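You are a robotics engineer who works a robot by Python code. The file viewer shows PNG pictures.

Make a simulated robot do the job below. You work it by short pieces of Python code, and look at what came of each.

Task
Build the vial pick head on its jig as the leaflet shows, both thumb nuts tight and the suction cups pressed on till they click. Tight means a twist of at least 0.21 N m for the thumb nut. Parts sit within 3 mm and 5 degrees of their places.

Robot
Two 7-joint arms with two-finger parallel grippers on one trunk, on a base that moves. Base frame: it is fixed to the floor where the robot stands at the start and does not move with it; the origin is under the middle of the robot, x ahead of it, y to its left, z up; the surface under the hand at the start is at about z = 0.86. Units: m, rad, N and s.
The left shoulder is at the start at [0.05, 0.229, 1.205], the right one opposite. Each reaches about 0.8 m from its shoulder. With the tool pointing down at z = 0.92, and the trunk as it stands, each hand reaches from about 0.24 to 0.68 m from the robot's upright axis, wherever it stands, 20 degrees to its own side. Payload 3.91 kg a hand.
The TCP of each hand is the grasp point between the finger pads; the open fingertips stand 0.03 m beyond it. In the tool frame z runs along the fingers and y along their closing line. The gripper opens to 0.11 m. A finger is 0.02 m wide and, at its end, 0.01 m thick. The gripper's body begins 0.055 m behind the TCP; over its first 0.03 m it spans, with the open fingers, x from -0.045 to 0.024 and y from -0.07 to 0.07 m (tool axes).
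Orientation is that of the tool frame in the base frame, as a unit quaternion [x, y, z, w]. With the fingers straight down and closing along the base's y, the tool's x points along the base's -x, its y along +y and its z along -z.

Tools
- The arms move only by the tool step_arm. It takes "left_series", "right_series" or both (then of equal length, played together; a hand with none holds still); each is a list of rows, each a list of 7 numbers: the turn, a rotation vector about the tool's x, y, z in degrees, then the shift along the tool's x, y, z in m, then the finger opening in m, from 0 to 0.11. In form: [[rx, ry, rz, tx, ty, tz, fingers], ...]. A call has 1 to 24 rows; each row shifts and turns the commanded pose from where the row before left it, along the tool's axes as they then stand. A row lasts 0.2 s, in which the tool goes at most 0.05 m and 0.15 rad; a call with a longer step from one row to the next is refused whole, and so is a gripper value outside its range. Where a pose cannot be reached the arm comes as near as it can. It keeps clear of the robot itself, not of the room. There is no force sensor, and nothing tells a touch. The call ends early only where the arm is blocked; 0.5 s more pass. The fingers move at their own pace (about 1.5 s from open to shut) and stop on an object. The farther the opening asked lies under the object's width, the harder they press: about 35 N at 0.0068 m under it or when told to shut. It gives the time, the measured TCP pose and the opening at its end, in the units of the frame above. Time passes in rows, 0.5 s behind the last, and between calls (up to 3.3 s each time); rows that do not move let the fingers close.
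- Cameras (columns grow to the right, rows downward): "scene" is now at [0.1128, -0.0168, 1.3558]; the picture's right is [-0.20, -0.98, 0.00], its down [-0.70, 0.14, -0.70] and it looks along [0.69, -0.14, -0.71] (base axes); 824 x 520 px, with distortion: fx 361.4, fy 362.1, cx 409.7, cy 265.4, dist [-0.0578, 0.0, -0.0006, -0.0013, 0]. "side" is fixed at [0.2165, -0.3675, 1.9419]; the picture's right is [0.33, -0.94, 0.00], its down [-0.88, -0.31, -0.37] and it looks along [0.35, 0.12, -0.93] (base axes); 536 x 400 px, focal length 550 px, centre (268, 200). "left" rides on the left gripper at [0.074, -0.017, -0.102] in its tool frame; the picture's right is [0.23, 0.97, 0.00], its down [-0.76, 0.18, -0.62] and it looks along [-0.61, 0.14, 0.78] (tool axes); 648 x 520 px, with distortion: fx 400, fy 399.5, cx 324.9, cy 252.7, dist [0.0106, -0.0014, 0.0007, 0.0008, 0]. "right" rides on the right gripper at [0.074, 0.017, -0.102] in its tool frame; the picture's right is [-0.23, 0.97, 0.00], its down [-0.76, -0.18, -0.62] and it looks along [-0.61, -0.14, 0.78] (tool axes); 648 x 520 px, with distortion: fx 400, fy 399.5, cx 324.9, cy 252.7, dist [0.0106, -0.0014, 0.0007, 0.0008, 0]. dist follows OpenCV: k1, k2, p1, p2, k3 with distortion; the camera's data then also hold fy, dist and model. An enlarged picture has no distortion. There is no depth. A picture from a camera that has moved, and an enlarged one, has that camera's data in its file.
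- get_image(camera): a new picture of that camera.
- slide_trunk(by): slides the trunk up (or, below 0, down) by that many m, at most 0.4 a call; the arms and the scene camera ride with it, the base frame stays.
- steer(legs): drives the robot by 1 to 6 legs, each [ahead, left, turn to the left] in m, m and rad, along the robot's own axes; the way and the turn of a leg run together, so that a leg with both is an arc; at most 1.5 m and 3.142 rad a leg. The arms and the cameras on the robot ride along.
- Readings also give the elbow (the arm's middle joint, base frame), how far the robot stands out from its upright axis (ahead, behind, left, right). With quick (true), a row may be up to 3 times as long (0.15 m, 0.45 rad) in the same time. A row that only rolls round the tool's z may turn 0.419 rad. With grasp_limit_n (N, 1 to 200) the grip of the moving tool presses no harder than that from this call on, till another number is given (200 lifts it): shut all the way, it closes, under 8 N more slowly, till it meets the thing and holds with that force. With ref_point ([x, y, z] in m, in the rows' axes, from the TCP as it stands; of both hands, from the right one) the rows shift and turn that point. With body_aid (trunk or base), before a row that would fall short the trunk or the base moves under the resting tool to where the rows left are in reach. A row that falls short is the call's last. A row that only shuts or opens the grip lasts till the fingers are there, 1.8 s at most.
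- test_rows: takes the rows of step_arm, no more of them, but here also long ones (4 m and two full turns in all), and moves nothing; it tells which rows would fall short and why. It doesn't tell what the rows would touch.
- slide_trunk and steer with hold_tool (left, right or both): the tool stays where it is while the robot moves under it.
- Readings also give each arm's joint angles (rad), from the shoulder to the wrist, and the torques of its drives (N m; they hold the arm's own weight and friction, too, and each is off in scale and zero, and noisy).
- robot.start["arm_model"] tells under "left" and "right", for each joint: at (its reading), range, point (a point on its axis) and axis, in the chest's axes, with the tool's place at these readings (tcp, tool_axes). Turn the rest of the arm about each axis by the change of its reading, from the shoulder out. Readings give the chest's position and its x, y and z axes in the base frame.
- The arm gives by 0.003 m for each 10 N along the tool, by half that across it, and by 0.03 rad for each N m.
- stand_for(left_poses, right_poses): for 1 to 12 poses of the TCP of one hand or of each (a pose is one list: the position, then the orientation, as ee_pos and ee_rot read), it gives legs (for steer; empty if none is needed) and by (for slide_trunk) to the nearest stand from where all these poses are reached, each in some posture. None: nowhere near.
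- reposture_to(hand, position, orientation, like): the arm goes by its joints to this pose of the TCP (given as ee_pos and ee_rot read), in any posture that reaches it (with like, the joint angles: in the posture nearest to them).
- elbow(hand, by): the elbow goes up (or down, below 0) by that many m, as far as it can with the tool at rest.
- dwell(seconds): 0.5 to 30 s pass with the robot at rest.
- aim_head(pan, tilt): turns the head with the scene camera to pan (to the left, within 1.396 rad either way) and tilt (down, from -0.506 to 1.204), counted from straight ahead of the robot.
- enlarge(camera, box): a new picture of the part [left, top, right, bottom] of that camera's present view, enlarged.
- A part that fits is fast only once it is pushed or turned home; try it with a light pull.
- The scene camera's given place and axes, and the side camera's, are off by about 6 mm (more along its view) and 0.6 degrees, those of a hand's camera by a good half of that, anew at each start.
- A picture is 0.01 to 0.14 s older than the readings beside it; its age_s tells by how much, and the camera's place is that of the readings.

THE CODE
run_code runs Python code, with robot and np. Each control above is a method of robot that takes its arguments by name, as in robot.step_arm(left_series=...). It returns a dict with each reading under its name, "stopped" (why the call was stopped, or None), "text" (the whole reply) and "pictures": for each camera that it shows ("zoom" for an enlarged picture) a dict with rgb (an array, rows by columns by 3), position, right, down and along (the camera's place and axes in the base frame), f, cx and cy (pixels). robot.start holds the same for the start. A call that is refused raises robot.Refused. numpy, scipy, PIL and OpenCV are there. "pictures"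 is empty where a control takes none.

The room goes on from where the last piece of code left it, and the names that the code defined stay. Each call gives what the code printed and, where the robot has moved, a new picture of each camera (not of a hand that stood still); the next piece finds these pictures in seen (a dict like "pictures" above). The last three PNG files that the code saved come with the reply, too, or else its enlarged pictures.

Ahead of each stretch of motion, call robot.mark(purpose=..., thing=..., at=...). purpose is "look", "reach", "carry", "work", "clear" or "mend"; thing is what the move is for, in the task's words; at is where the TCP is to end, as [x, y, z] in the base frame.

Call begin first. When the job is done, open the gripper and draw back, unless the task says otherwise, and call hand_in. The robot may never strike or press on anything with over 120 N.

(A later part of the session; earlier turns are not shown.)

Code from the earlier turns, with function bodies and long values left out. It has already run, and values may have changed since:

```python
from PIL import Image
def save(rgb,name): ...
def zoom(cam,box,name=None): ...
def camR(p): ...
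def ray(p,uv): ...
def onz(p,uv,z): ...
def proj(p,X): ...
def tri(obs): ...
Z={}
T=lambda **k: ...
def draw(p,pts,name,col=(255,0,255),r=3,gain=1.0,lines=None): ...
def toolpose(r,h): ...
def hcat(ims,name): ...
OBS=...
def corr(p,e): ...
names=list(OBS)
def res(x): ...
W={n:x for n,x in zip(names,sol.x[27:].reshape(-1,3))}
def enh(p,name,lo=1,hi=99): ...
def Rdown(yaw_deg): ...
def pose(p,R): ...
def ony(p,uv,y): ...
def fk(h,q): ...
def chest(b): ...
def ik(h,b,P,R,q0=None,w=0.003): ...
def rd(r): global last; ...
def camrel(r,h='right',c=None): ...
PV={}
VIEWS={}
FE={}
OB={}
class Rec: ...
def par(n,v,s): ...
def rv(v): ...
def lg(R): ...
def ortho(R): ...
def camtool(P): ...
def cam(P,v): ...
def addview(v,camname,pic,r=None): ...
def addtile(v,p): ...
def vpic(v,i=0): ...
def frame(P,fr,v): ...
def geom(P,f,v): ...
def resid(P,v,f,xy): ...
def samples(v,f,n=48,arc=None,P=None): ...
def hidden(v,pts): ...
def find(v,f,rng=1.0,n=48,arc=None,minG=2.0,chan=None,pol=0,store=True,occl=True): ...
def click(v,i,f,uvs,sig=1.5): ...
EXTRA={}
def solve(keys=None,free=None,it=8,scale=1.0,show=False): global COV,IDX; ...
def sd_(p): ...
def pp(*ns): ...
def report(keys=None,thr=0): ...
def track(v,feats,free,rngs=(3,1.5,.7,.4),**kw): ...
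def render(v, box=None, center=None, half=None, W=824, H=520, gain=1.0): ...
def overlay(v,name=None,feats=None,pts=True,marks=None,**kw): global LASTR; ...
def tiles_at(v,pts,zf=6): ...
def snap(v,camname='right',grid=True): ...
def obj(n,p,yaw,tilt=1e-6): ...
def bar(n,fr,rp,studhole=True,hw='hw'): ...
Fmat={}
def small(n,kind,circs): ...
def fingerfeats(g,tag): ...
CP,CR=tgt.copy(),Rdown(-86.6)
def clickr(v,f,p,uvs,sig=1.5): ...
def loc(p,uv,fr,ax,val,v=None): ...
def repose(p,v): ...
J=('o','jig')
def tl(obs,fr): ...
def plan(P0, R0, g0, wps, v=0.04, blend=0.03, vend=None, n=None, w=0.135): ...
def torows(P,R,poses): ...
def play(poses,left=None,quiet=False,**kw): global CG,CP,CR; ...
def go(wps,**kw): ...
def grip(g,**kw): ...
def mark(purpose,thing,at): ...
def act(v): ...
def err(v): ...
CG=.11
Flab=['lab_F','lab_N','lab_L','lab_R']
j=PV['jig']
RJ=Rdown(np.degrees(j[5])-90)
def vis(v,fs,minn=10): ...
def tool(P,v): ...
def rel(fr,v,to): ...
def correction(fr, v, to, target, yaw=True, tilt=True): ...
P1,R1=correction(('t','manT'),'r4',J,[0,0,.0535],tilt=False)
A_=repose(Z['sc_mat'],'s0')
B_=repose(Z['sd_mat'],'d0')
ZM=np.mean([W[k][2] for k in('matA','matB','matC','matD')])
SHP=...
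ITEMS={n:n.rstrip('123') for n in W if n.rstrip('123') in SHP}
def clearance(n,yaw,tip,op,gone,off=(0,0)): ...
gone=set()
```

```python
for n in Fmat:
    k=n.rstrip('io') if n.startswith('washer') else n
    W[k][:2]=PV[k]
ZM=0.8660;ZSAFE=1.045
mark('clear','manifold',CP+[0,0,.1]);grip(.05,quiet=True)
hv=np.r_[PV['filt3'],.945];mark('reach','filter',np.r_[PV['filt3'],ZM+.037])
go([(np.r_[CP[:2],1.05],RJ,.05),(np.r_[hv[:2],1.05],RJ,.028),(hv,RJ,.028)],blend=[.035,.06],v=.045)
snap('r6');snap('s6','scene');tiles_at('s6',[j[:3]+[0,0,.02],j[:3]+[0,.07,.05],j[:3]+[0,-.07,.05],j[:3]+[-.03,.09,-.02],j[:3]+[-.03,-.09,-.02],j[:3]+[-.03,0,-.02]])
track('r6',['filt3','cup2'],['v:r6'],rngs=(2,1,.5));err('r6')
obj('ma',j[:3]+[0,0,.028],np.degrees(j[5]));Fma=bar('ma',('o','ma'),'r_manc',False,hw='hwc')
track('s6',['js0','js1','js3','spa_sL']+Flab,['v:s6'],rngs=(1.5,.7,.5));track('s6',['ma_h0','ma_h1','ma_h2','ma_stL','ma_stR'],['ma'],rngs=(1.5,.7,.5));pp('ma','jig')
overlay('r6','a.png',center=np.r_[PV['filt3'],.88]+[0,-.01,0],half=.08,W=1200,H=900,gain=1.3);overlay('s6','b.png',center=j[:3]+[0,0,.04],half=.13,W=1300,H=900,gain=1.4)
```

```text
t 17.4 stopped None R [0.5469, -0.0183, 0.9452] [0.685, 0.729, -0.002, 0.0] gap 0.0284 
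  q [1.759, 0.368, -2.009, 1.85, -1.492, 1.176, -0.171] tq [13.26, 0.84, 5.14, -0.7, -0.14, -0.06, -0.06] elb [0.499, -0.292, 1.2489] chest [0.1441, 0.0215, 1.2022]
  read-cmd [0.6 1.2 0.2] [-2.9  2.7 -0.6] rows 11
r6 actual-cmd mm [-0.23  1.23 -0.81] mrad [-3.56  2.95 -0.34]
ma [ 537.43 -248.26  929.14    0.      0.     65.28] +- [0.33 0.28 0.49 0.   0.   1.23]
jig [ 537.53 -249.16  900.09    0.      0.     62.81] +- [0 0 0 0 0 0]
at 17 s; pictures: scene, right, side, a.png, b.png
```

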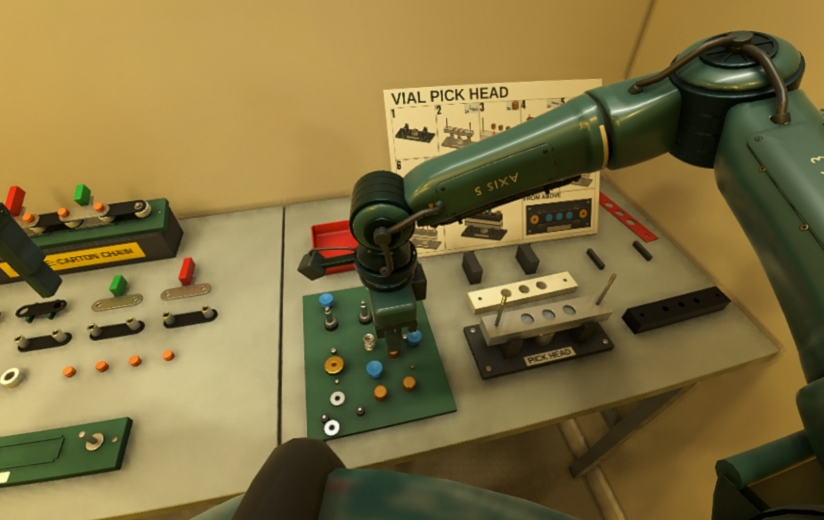

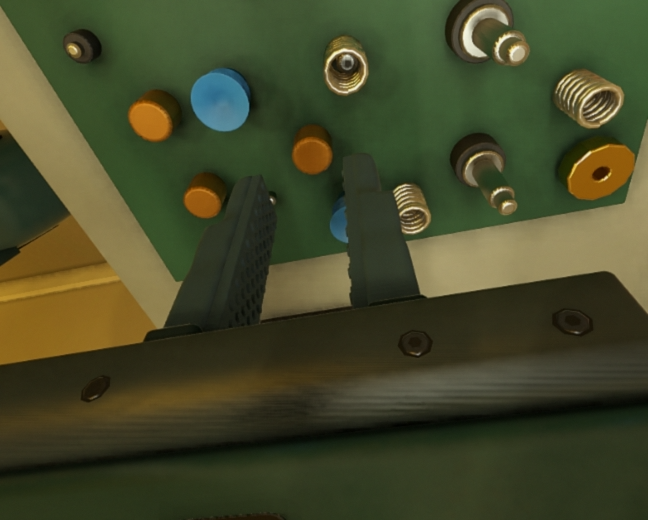

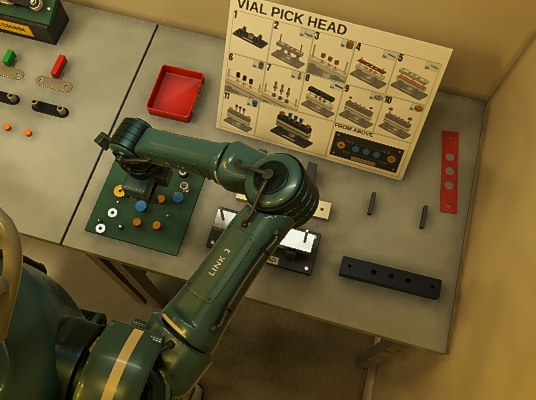

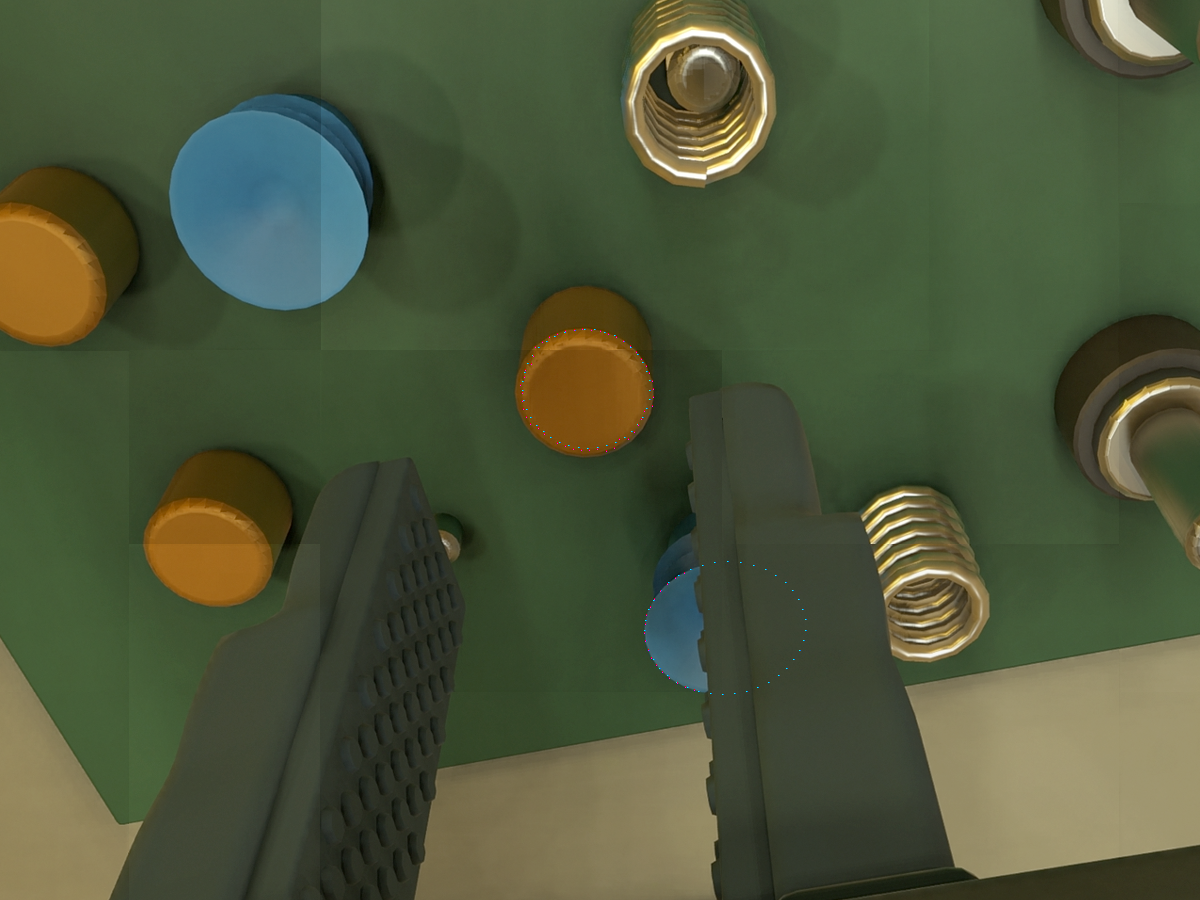

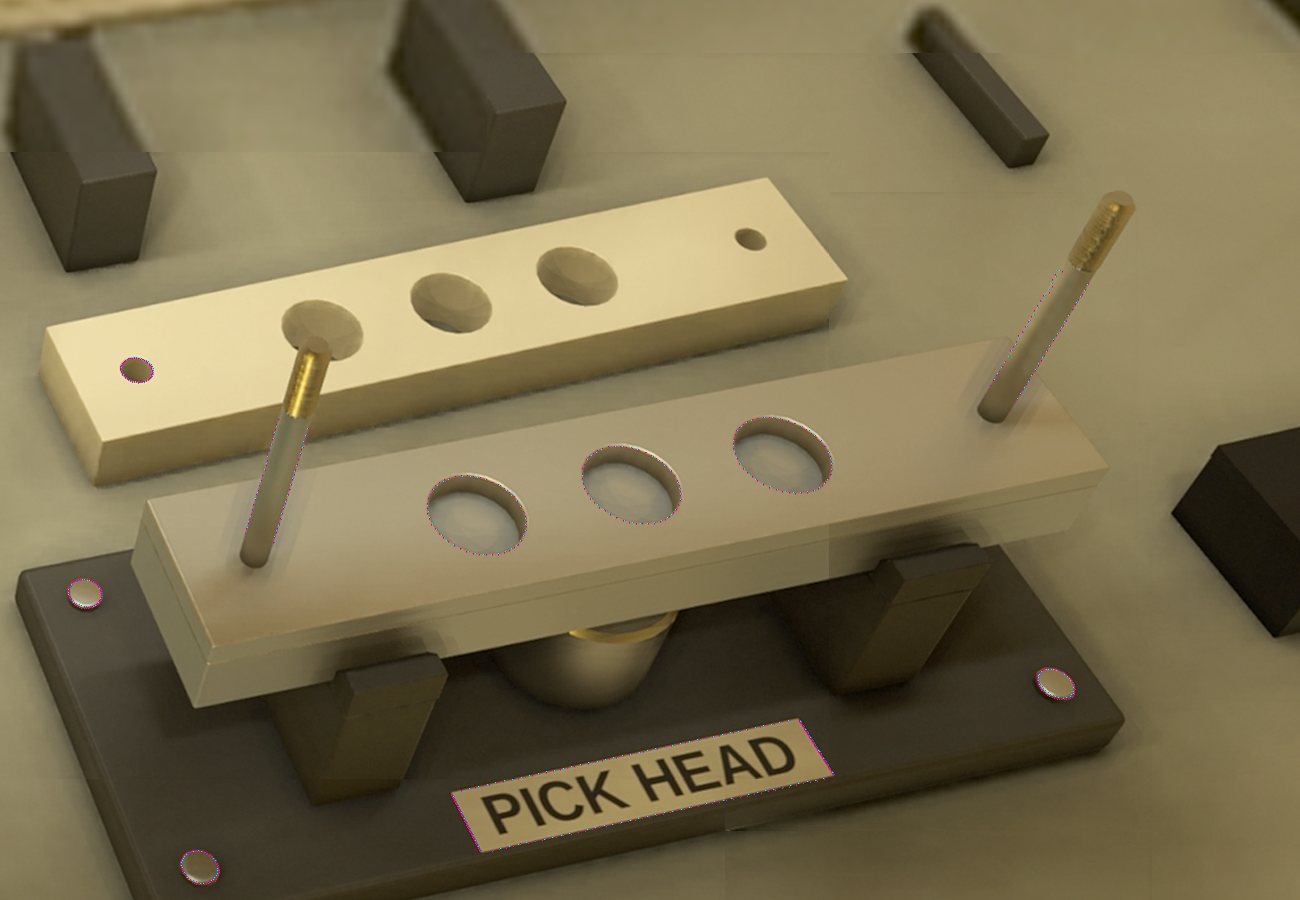

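```python
par('gfilt',[.009,.001,.016],[.0003,.0003,.001])
def filtfeats(n,fr):
    FE[n+'_c']=('circle',fr,lambda P:(0,0,-P['gfilt'][1],P['gfilt'][0]))
    FE[n+'_b']=('circle',fr,lambda P:(0,0,-P['gfilt'][2],P['gfilt'][0]))
    FE[n+'_s']=('cyl',fr,lambda P:(0,0,-.014,-.003,P['gfilt'][0]))
    return {n+'_c':{},n+'_b':dict(arc=(-70,70)),n+'_s':dict(n=24)}
FF={}
for i in(1,2,3):
    n='F%d'%i;par(n,[*PV['filt%d'%i],.883,0,0,0],[.003]*3+[1e-6]*3);FF[n]=filtfeats(n,('o',n))
    for k in list(OB):
        if k[1]=='filt%d'%i:OB.pop(k)
EXTRA['fz']=lambda P:np.array([P['F1'][2]-P['F2'][2],P['F1'][2]-P['F3'][2]])/.00005
allF={k:v for d in FF.values() for k,v in d.items()}
for rg in(1.2,.7,.4):
    for v in('r6','s1','s0'):
        for f,k in allF.items():find(v,f,rg,**k)
    for f in('cup1','cup2'):find('r6',f,rg)
    solve(scale=3*rg+.5,it=4)
solve();report([k for k in OB if k[0]=='r6']);pp('gfilt','F1','F2','F3','mount','ma','jig','cup');err('r6')
overlay('r6','a.png',center=np.r_[PV['filt3'],.88]+[-.025,-.0,0],half=.06,W=1200,H=900,gain=1.3)
```

```text
r6/cup2 n19 0.2 in100%; r6/F1_c n48 0.6 in100%; r6/F1_b n18 1.3 in55%; r6/F1_s n24 0.6 in91%; r6/F2_c n29 0.3 in100%; r6/F2_b n14 0.7 in64%; r6/F2_s n12 0.3 in100%; r6/F3_c n48 0.7 in100%; r6/F3_b n18 0.4 in100%; r6/F3_s n24 0.8 in87%; r6/cup1 n48 0.4 in100%; 
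gfilt [ 8.72  1.04 15.12] +- [0.01 0.28 0.29]
F1 [483.32   5.67 883.86   0.     0.     0.  ] +- [0.29 0.31 0.72 0.   0.   0.  ]
F2 [490.55 -34.92 883.86   0.     0.     0.  ] +- [0.27 0.31 0.72 0.   0.   0.  ]
F3 [546.25 -20.11 883.87   0.     0.     0.  ] +- [0.28 0.3  0.72 0.   0.   0.  ]
mount [ 6.35  0.76  2.    3.08 -2.94 -5.04] +- [0.15 0.37 0.62 0.73 0.88 0.72]
ma [ 537.65 -248.36  929.07    0.      0.     64.89] +- [0.43 0.44 0.87 0.   0.   1.63]
jig [ 537.69 -249.23  900.07    0.      0.     62.51] +- [0.21 0.29 0.68 0.   0.   0.97]
cup [889.84  11.01] +- [0.68 0.02]
r6 actual-cmd mm [-0.    1.15 -0.87] mrad [-4.39  2.41 -1.15]
at 17 s; pictures: a.png
```

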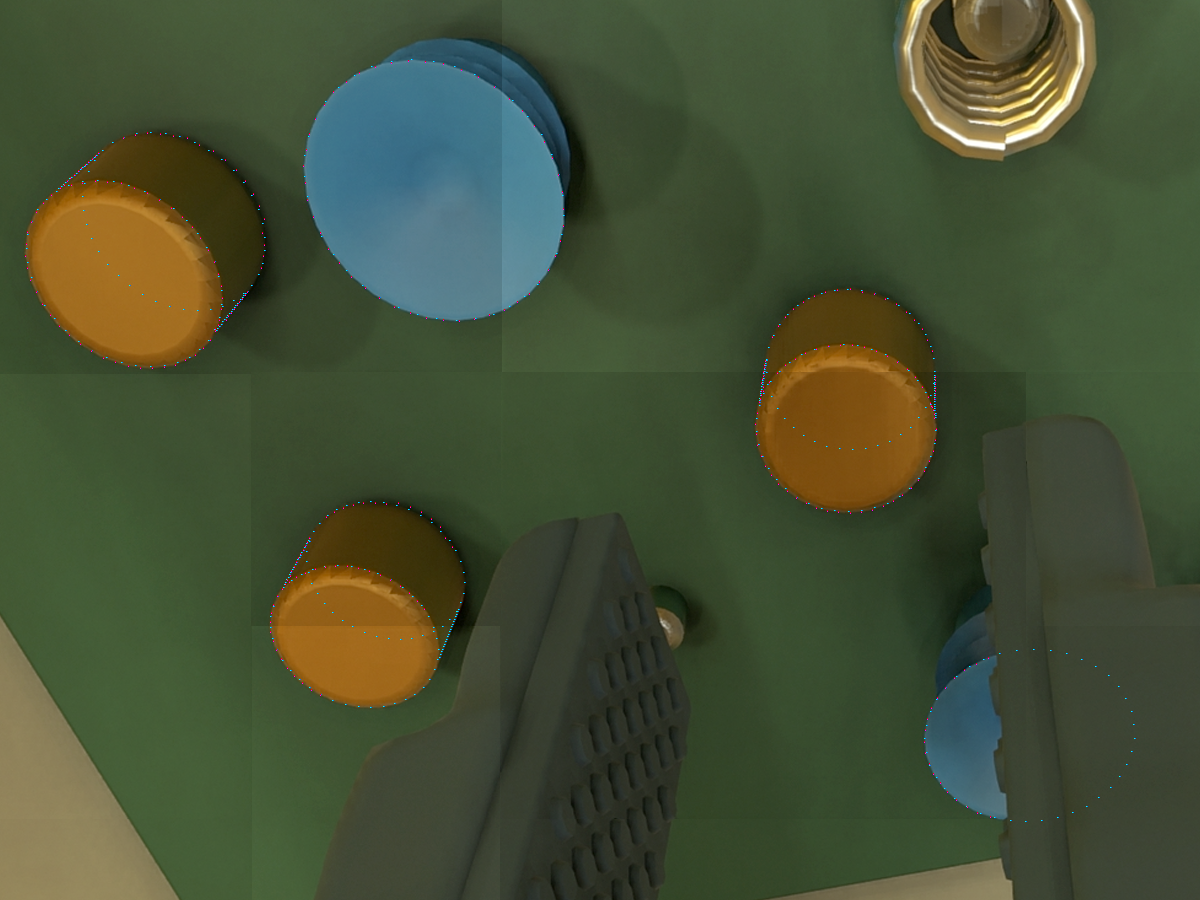

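```python
def over(v,X,dz):
    # command that brings the tool axis point dz below the TCP onto X, given the offset seen in view v
    p,R=tool(PV,v);return np.array(X)-R@np.array([0,0,dz])-(p-CP)
def site(o,y,z=0):
    t,R=frame(PV,('o',o),None);return t+R@np.array([0,y,z])
def pick(g,thing,force,via=None,v=.02):
    mark('reach',thing,g);go(([(np.r_[g[:2],CP[2]-.004],CR,CG)] if via is None else via)+[(g,CR,CG)],v=v,blend=.003,quiet=True);grip(0,grasp_limit_n=force)
def carry(thing,h,end,R=None,zs=1.05,v=.04):
    R=RJ if R is None else R
    mark('carry',thing,end);go([(np.r_[CP[:2],CP[2]+.03],CR,CG),(np.r_[CP[:2],zs],CR,CG),(np.r_[h[:2],zs],R,CG),(h,R,CG)],blend=[.01,.06,.035],v=v)
pick(over('r6',PV['F3'][:3],.020),'filter',15)
assert .014<last['right_finger_gap']<.019
h=site('ma',-.034,.003+.017+.020)
carry('filter',h,h-[0,0,.008])
def snapj(v,pts=None):
    snap('r'+v);snap('s'+v,'scene');VIEWS['s'+v]['toolview']='r'+v
    tiles_at('s'+v,[j[:3]+[-.03,.085,-.02],j[:3]+[-.03,-.06,-.02],j[:3]+[0,.07,.04]]+(pts or [CP-[0,0,.03]]))
    track('s'+v,['js0','js1','js3']+Flab,['v:s'+v],rngs=(1.5,.7,.5))
snapj('7')
par('F3T',[0,0,-.020,0,0,0],[.001,.0005,.001,.01,.01,1e-6]);fT=filtfeats('F3T',('t','F3T'))
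track('r7',['spa_h0','spa_h1','spa_sR','spa_eF','spa_eR','ma_h1','ma_h2','ma_eN'],['v:r7'],rngs=(2,1,.5));err('r7')
track('r7',fT,['F3T'],rngs=(1.5,.8,.4));pp('F3T')
print('rel',[np.round(1000*x,2) for x in rel(('t','F3T'),'r7',('o','ma'))])
overlay('r7','a.png',center=CP+[0,.02,-.03],half=.05,W=1000,H=1000,gain=1.3);overlay('s7','b.png',feats=list(fT)+['ma_h0','ma_h1','ma_h2'],center=CP-[0,0,.03],half=.05,W=1000,H=800,gain=1.4)
```

```text
t 20.1 stopped None R [0.5464, -0.021, 0.9037] [0.686, 0.728, 0.0, -0.001] gap 0.0163 
  q [1.682, 0.356, -2.054, 1.82, -1.574, 1.115, -0.157] tq [13.52, 0.48, 4.77, -0.41, -0.1, 0.02, 0.0] elb [0.5003, -0.2872, 1.2275] chest [0.1441, 0.0214, 1.2022]
  read-cmd [ 0.1  0.2 -1. ] [ 1.4  1.5 -3.5] rows 1
t 23.4 stopped None R [0.5405, -0.2832, 0.9701] [0.686, 0.728, 0.0, -0.001] gap 0.0162 
  q [1.902, 1.215, -2.11, 2.058, -1.576, 1.318, -0.785] tq [8.98, -1.8, 4.98, -0.71, -0.09, -0.04, -0.09] elb [0.3329, -0.4889, 1.2361] chest [0.1449, 0.0216, 1.2048]
  read-cmd [ 0.7 -0.9  1. ] [ 1.4  1.5 -3.5] rows 14
r7 actual-cmd mm [-0.74  0.36  0.17] mrad [ 0.21 -0.87 -2.53]
F3T [  0.41  -0.38 -21.06  18.5   37.85   0.  ] +- [0.14 0.08 0.25 4.82 5.11 0.  ]
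rel [array([ -1.08, -34.01,  19.12]), array([   45.13,    14.54, -1575.08])]
at 23 s; pictures: scene, right, side, a.png, b.png
```

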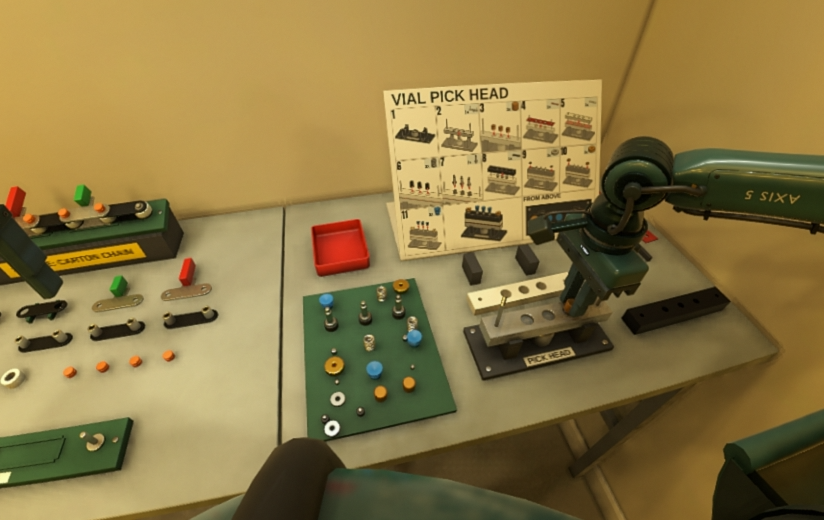

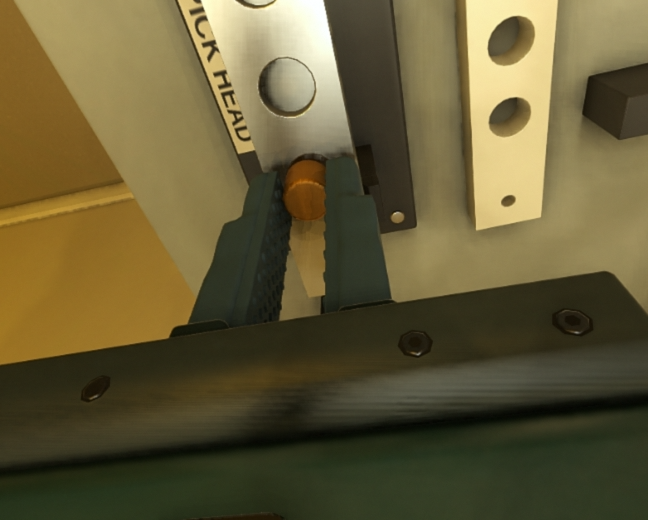

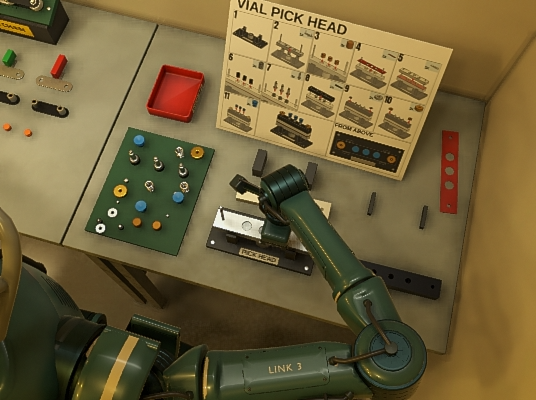

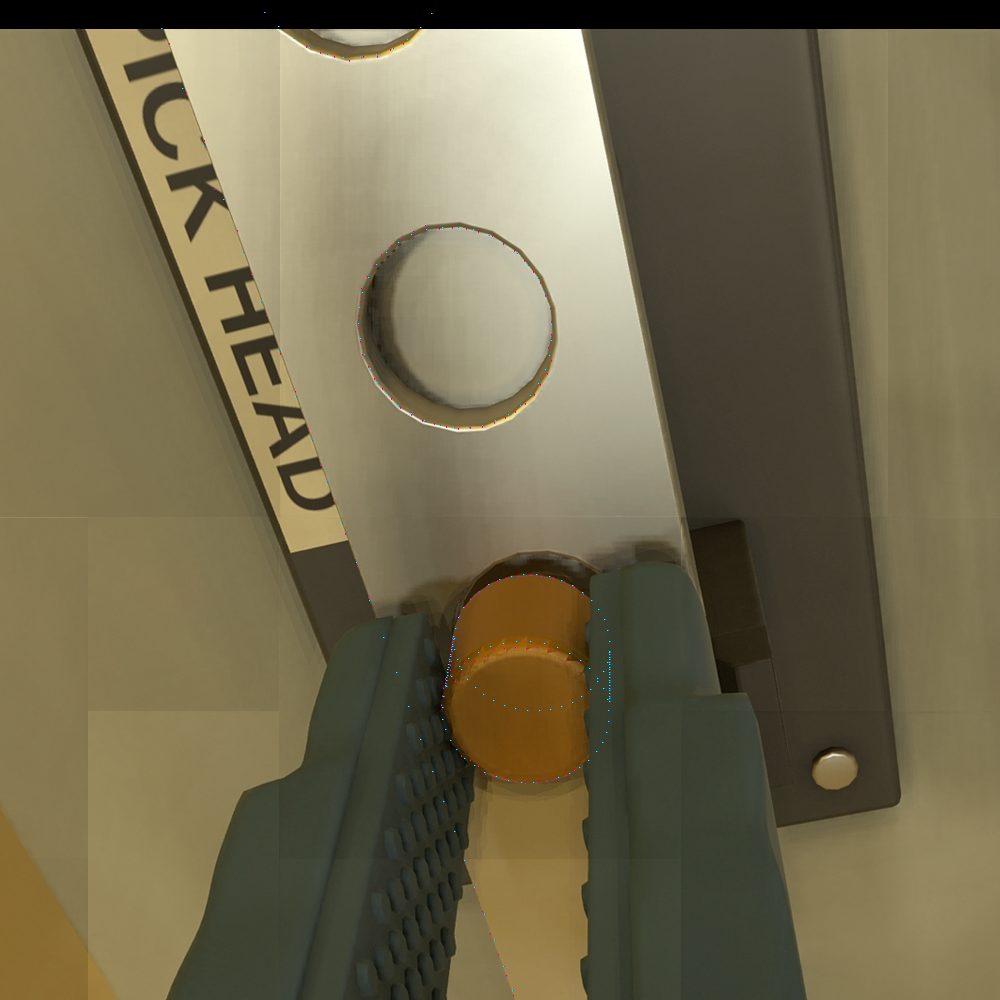

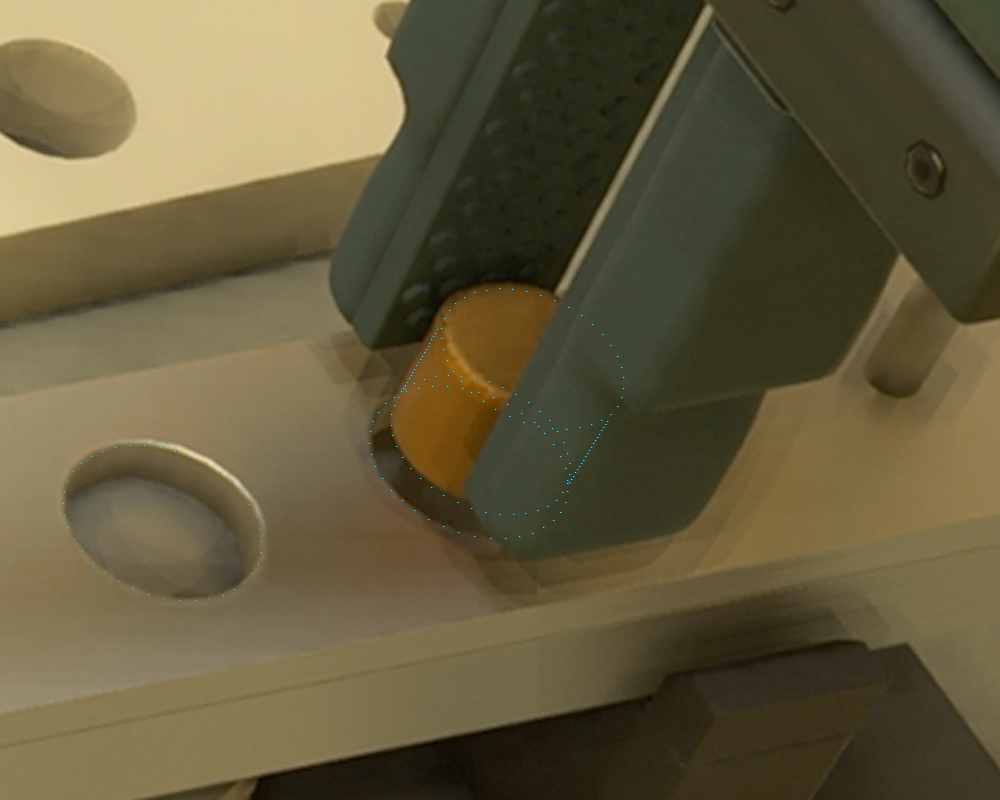

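```python
def filtT(n,v):
    par(n,[0,0,-.020,0,0,0],[.001,.0002,.001,.003,.003,1e-6]);filtfeats(n,('t',n));ks=[]
    for rg in(1.2,.6,.35):
        for vv,f,k in[('r',n+'_c',dict(arc=(110,250))),('r',n+'_b',dict(arc=(-70,70))),('s',n+'_c',dict(arc=(150,260),chan=[.8,-.6,0])),('s',n+'_b',dict(arc=(-80,-15),chan=[.8,-.6,0]))]:
            find(vv+v,f,rg,n=72,**k);ks.append((vv+v,f))
        solve(set(ks),[n],scale=4*rg+.5)
    return list(set(ks))
OB.pop(('r7','F3T_s'),None)
ks=filtT('F3T','7')
for f,k in{'js2':{},'lab_N':{},'ma_eF':dict(arc=(.45,.8))}.items():find('r7',f,.6,**k)
for f in('ma_h1','ma_h2'):find('s7',f,.6)
solve(scale=2);solve();report([k for k in OB if k[0] in('r7','s7')]);pp('F3T','ma','mount');err('r7')
print('rel',[np.round(1000*x,2) for x in rel(('t','F3T'),'r7',('o','ma'))])
hcat([overlay('r7',center=CP+[0,.0,-.03],half=.025,W=700,H=700,gain=1.3),overlay('s7',center=CP-[0,0,.03],half=.025,W=700,H=700,gain=1.4)],'a.png')
```

```text
s7/js0 n48 0.5 in100%; s7/js1 n48 1.0 in100%; s7/js3 n48 0.7 in100%; s7/lab_F n48 0.1 in100%; s7/lab_N n48 0.1 in100%; s7/lab_L n48 0.1 in100%; s7/lab_R n48 0.1 in100%; r7/spa_h0 n48 0.6 in95%; r7/spa_h1 n48 0.6 in95%; r7/spa_sR n48 0.5 in100%; r7/spa_eF n27 0.5 in100%; r7/spa_eR n48 0.4 in100%; r7/ma_h1 n48 1.6 in58%; r7/ma_eN n22 0.3 in90%; r7/ma_h2 n8 1.5 in75%; r7/F3T_c n22 1.5 in68%; r7/F3T_b n21 0.3 in100%; s7/F3T_c n16 0.5 in100%; s7/F3T_b n13 0.3 in100%; r7/js2 n48 1.1 in85%; r7/lab_N n43 0.0 in100%; r7/ma_eF n7 0.5 in100%; s7/ma_h1 n48 0.4 in97%; s7/ma_h2 n48 0.3 in100%; 
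F3T [ -0.47  -0.01 -20.09  -0.16  -0.61   0.  ] +- [0.24 0.09 0.57 2.81 2.88 0.  ]
ma [ 538.07 -248.8   928.75    0.      0.     63.2 ] +- [0.19 0.27 0.57 0.   0.   1.05]
mount [ 6.34  0.76  1.92  2.99 -2.83 -5.11] +- [0.15 0.33 0.51 0.66 0.84 0.71]
r7 actual-cmd mm [-0.43 -0.06 -0.18] mrad [ 0.24 -0.41 -2.28]
rel [array([ -0.78, -33.09,  20.04]), array([   -0.1 ,    -0.53, -1573.41])]
at 23 s; pictures: a.png
```

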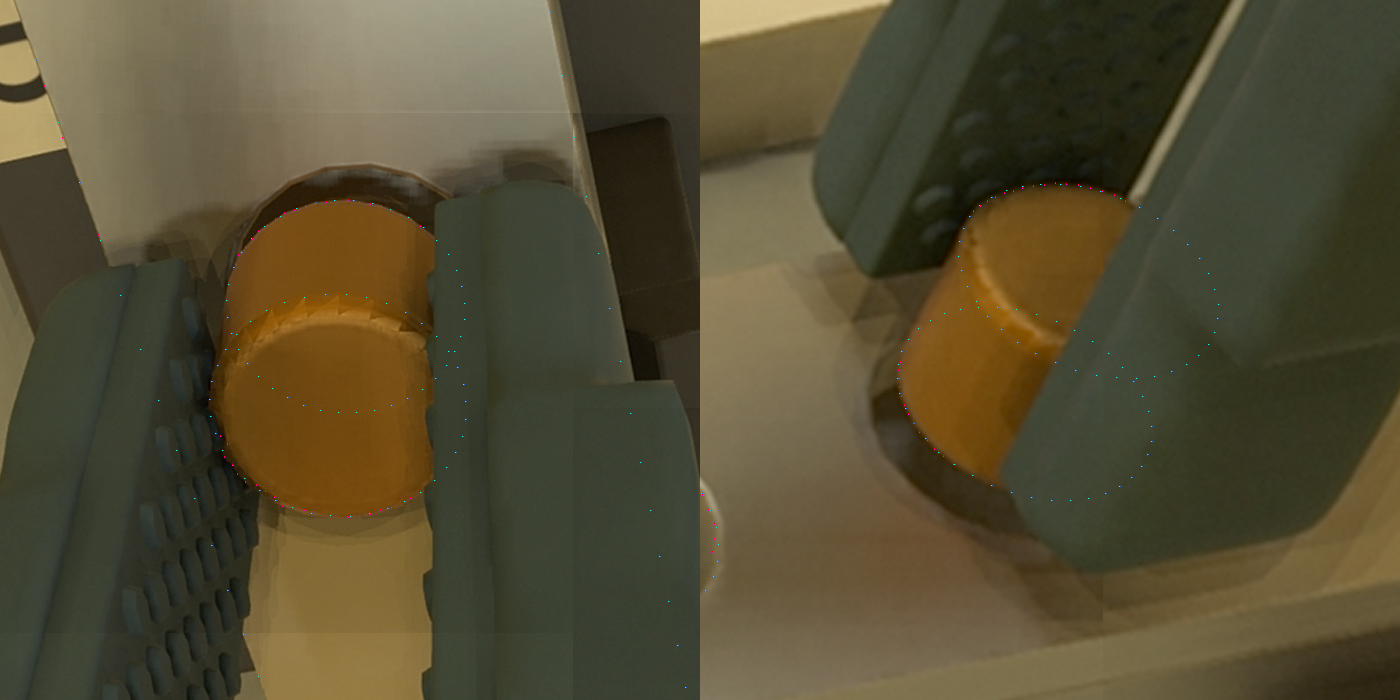

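```python
def setdown(thing,fr,v,to,y,z0,z1,vv=.005,x=0):
    P1,R1=correction(fr,v,to,[x,y,z0],yaw=False,tilt=False);P2=P1+[0,0,z1-z0]
    mark('carry',thing,P2);go([(P1,R1,CG),(P2,R1,CG)],v=vv,blend=.0005)
MA=('o','ma')
setdown('filter',('t','F3T'),'r7',MA,-.034,.0190,.0118)
snap('r8');track('r8',['spa_h0','spa_h1','spa_sR','spa_eF','spa_eR','js2','lab_N','ma_h1'],['v:r8'],rngs=(2,1,.5));err('r8')
print('rel',[np.round(1000*x,2) for x in rel(('t','F3T'),'r8',MA)])
a=overlay('r8',feats=['F3T_c','F3T_b','ma_h0'],center=CP+[0,.0,-.03],half=.025,W=700,H=520,gain=1.3)
hcat([a,Image.fromarray(zoom('scene',[530,285,610,335])['rgb'])],'a.png')
```

```text
t 24.4 stopped None R [0.5394, -0.2839, 0.9598] [0.686, 0.728, 0.0, -0.001] gap 0.0162 
  q [1.88, 1.21, -2.117, 2.046, -1.59, 1.295, -0.787] tq [8.71, -1.53, 4.79, -0.2, -0.18, -0.06, 0.0] elb [0.3355, -0.4858, 1.2287] chest [0.1449, 0.0216, 1.2048]
  read-cmd [-1.3 -0.8 -1. ] [ 1.4  1.5 -3.5] rows 3
r8 actual-cmd mm [ 0.03  0.09 -0.82] mrad [-0.16  0.76 -2.55]
rel [array([  0.45, -33.89,  11.16]), array([   -1.3 ,     0.16, -1573.68])]
at 24 s; pictures: scene, right, side, a.png
```

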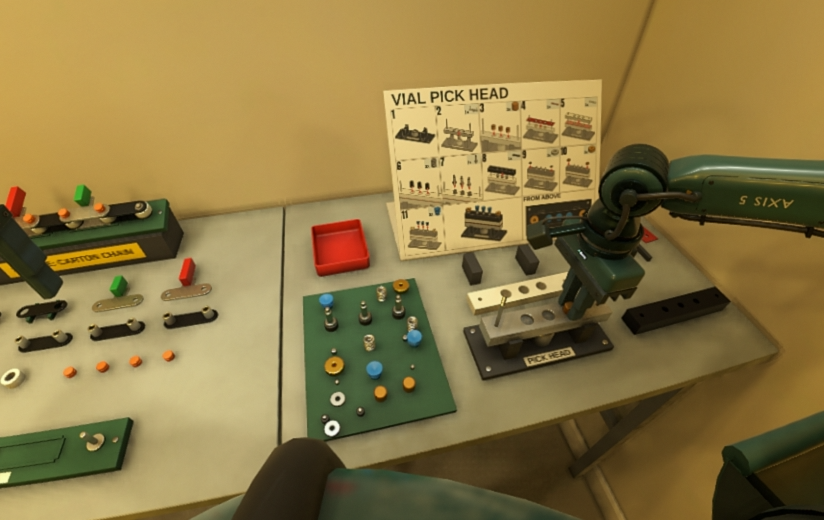

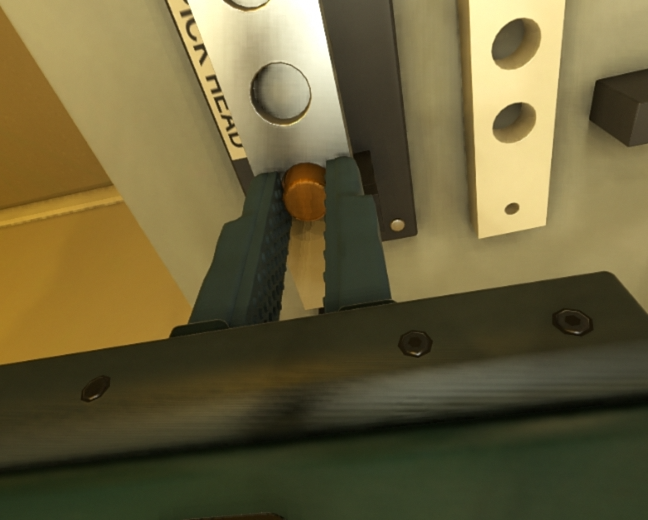

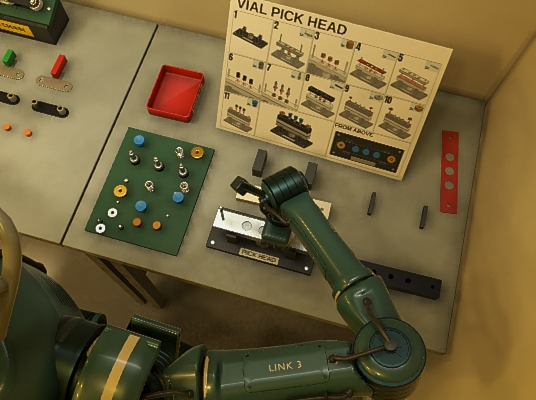

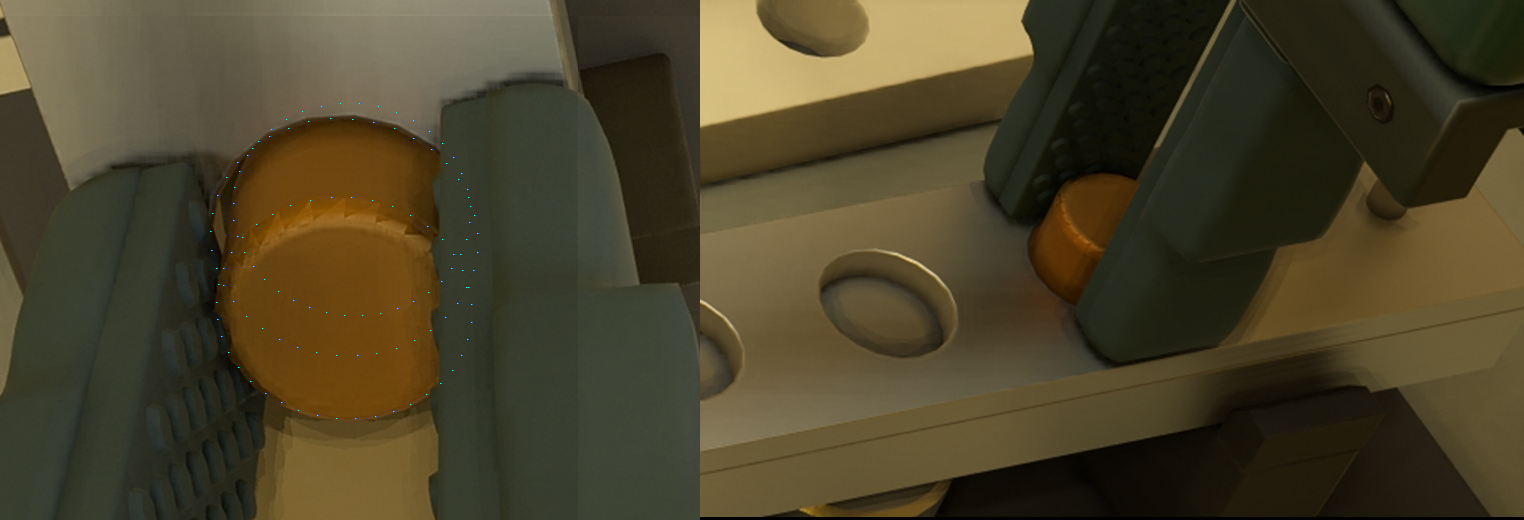

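```python
def leave_to(thing_done,op0,thing,hv,R,op,at,zs=1.05,v=.045):
    mark('clear',thing_done,np.r_[CP[:2],zs]);grip(op0,quiet=True)
    mark('reach',thing,at);go([(np.r_[CP[:2],CP[2]+.025],CR,op0),(np.r_[CP[:2],zs],CR,op0),(np.r_[hv[:2],zs],R,op),(hv,R,op)],blend=[.005,.035,.06],v=v)
hv=np.r_[PV['F2'][:2],.945]
leave_to('filter',.028,'filter',hv,Rdown(-55),.028,np.r_[hv[:2],.904])
snap('r9');zoom('scene',[480,270,620,358],'b.png')
```

```text
t 27.7 stopped None R [0.4883, -0.0346, 0.9457] [0.461, 0.887, -0.002, 0.0] gap 0.0281 
  q [1.765, 0.433, -2.018, 2.079, -1.588, 1.171, -0.539] tq [12.47, 0.84, 4.67, 0.21, -0.19, -0.09, -0.02] elb [0.4911, -0.3106, 1.2523] chest [0.1442, 0.0209, 1.205]
  read-cmd [-2.2  0.4  0.7] [-3.5  1.8  1.3] rows 12
at 28 s; pictures: scene, right, side, b.png
```

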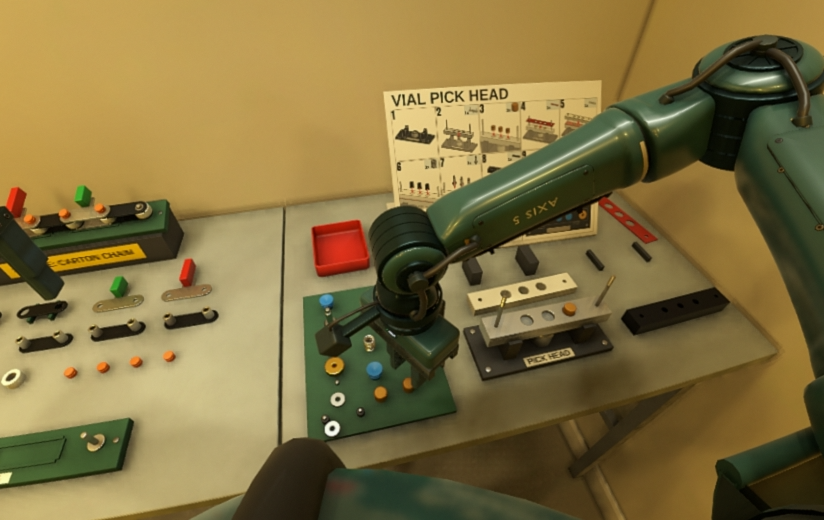

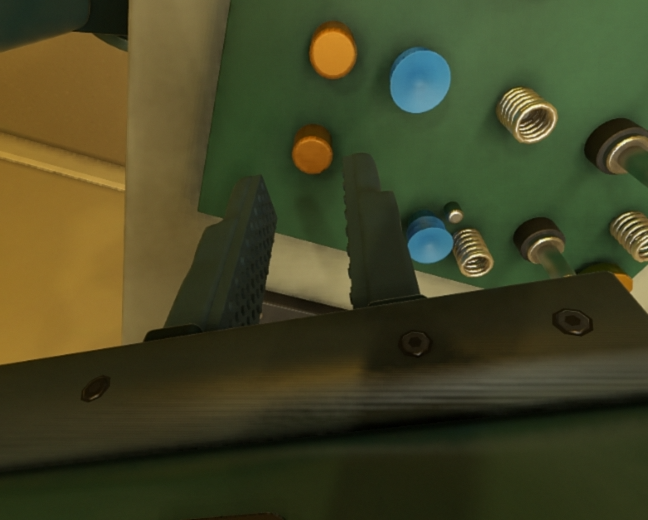

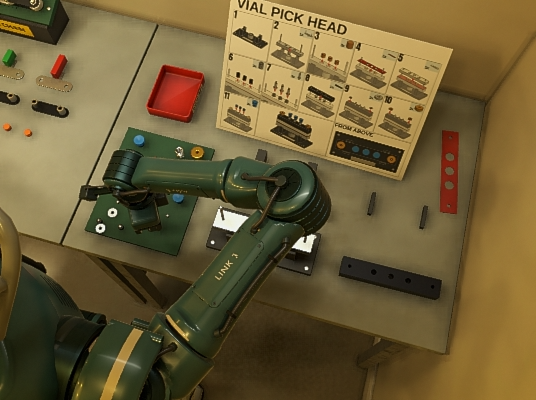

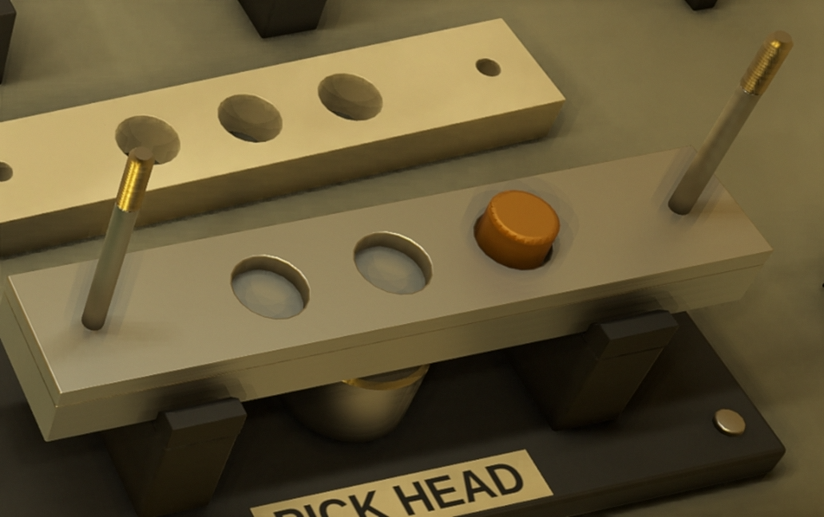

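```python
track('r9',{**FF['F2'],**FF['F1'],'cup1':{},'cup2':{}},['v:r9'],rngs=(2,1,.5));err('r9');report([k for k in OB if k[0]=='r9'],1)
pick(over('r9',PV['F2'][:3],.020),'filter',15)
assert .014<last['right_finger_gap']<.019
h=site('ma',0,.003+.017+.020)
carry('filter',h,h-[0,0,.008])
snapj('10')
track('r10',{'spa_h0':{},'spa_h1':{},'spa_h2':{},'spa_sR':{},'spa_eF':{},'spa_eR':{},'ma_h2':{},'lab_N':{},'lab_L':{'arc':(.6,.95)}},['v:r10'],rngs=(2,1,.5));err('r10')
ks=filtT('F2T','10');report([k for k in OB if k[0]=='r10']);pp('F2T')
print('rel',[np.round(1000*x,2) for x in rel(('t','F2T'),'r10',MA)])
hcat([overlay('r10',center=CP+[0,.0,-.03],half=.025,W=700,H=700,gain=1.3),overlay('s10',center=CP-[0,0,.03],half=.025,W=700,H=700,gain=1.4)],'a.png')
```

```text
r9 actual-cmd mm [-0.76  1.09 -0.86] mrad [-3.6   0.07  1.46]

t 30.0 stopped None R [0.4917, -0.0361, 0.9033] [0.461, 0.887, -0.002, 0.0] gap 0.0163 
  q [1.679, 0.415, -2.073, 2.037, -1.689, 1.121, -0.525] tq [12.03, 0.47, 4.54, 0.06, -0.09, -0.05, -0.05] elb [0.4978, -0.3053, 1.2291] chest [0.1442, 0.0209, 1.205]
  read-cmd [ 0.4 -0.1 -1.6] [-3.5  1.8  1.3] rows 1
t 33.2 stopped None R [0.5396, -0.2494, 0.9673] [0.683, 0.73, -0.001, -0.001] gap 0.0163 
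  q [1.888, 1.124, -2.11, 2.082, -1.573, 1.288, -0.681] tq [9.35, -1.38, 4.77, -0.32, -0.13, -0.07, 0.01] elb [0.3559, -0.4728, 1.2438] chest [0.1442, 0.0209, 1.2048]
  read-cmd [ 1.5 -0.6 -1.5] [-0.1  2.8  3.6] rows 13
r10 actual-cmd mm [-0.06 -0.69 -1.14] mrad [-0.4   2.69  3.34]
r10/spa_h0 n48 0.5 in97%; r10/spa_h1 n48 0.5 in97%; r10/spa_h2 n48 0.5 in95%; r10/spa_sR n48 0.3 in100%; r10/spa_eF n35 0.9 in100%; r10/ma_h2 n48 1.3 in72%; r10/lab_N n35 0.1 in100%; r10/lab_L n16 0.1 in100%; r10/F2T_c n23 2.0 in52%; r10/F2T_b n22 0.3 in100%; 
F2T [ -1.42   0.03 -19.99  -1.94   2.53   0.  ] +- [0.05 0.04 0.07 2.75 2.8  0.  ]
rel [array([-0.13,  0.72, 18.87]), array([   -1.86,     5.46, -1567.79])]
at 33 s; pictures: scene, right, side, a.png
```

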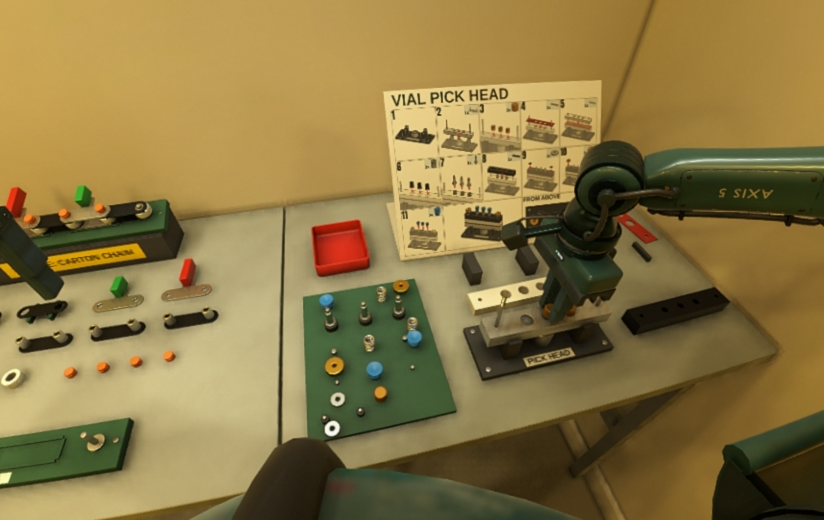

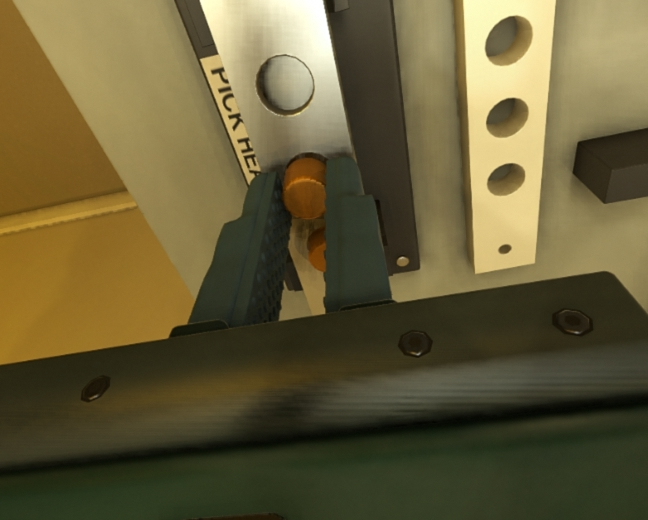

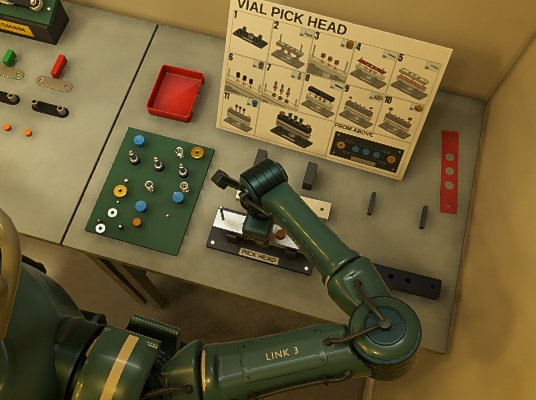

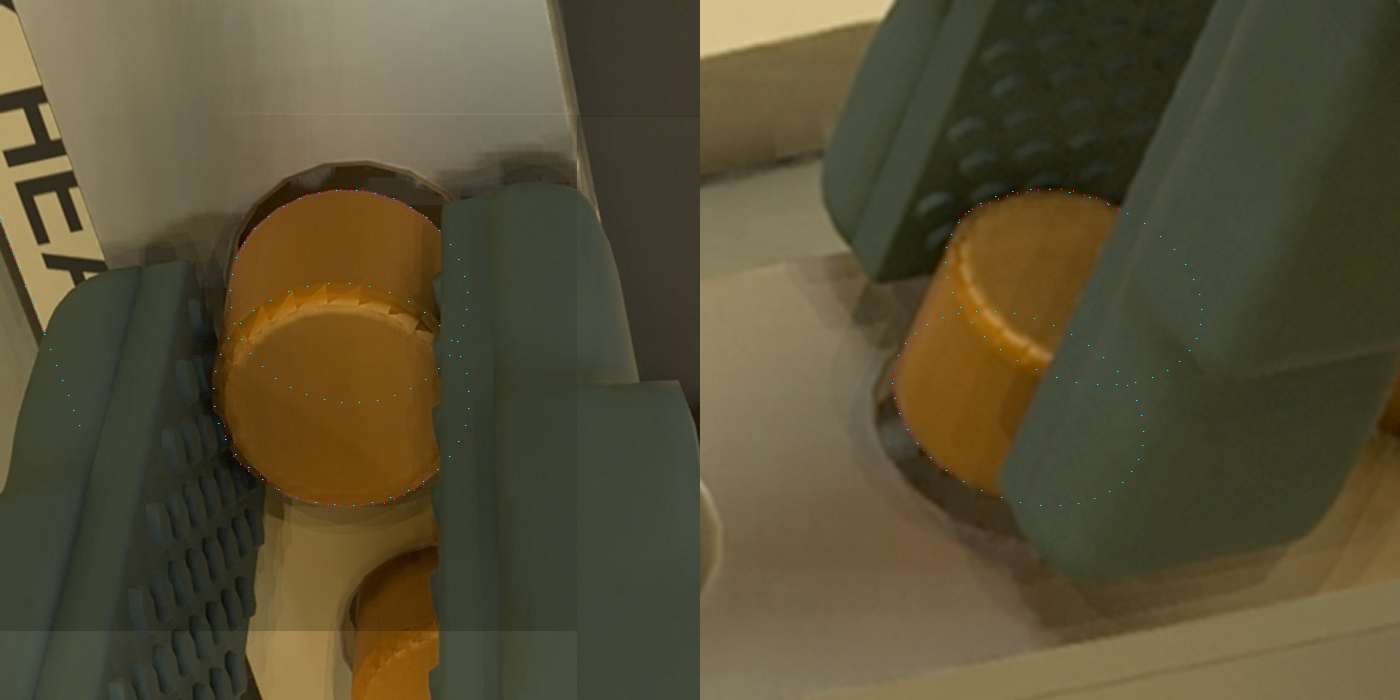

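```python
def setdown(thing,fr,v,to,y,z0,z1,vv=.005,x=0,k=.4):
    P1,R1=correction(fr,v,to,[x,y,z0],yaw=False,tilt=False);P1=P1+k*(tool(PV,v)[0]-CP);P2=P1+[0,0,z1-z0]
    mark('carry',thing,P2);go([(P1,R1,CG),(P2,R1,CG)],v=vv,blend=.0005)
def over(v,X,dz,k=.4):
    p,R=tool(PV,v);return np.array(X)-R@np.array([0,0,dz])-(1-k)*(p-CP)
setdown('filter',('t','F2T'),'r10',MA,0,.0185,.0120)
snap('r11');track('r11',['spa_h0','spa_h1','spa_h2','spa_sR','spa_eF','lab_N','ma_h2'],['v:r11'],rngs=(2,1,.5));err('r11')
print('rel',[np.round(1000*x,2) for x in rel(('t','F2T'),'r11',MA)])
a=overlay('r11',feats=['F2T_c','F2T_b','ma_h1'],center=CP+[0,.0,-.03],half=.025,W=700,H=520,gain=1.3)
hcat([a,Image.fromarray(zoom('scene',[510,285,590,335])['rgb'])],'a.png')
```

```text
t 34.3 stopped None R [0.5387, -0.251, 0.9607] [0.683, 0.73, -0.002, -0.001] gap 0.0163 
  q [1.873, 1.121, -2.115, 2.075, -1.585, 1.274, -0.682] tq [9.53, -1.49, 4.88, -0.02, -0.14, -0.08, -0.02] elb [0.3586, -0.4744, 1.2403] chest [0.1443, 0.021, 1.2048]
  read-cmd [ 0.5 -1.2 -0.7] [-1.5  4.2  3.6] rows 3
r11 actual-cmd mm [ 0.41 -0.37 -0.47] mrad [-0.59  4.52  3.41]
rel [array([ 0.41,  0.02, 12.21]), array([   -3.36,     6.85, -1567.72])]
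at 34 s; pictures: scene, right, side, a.png
```

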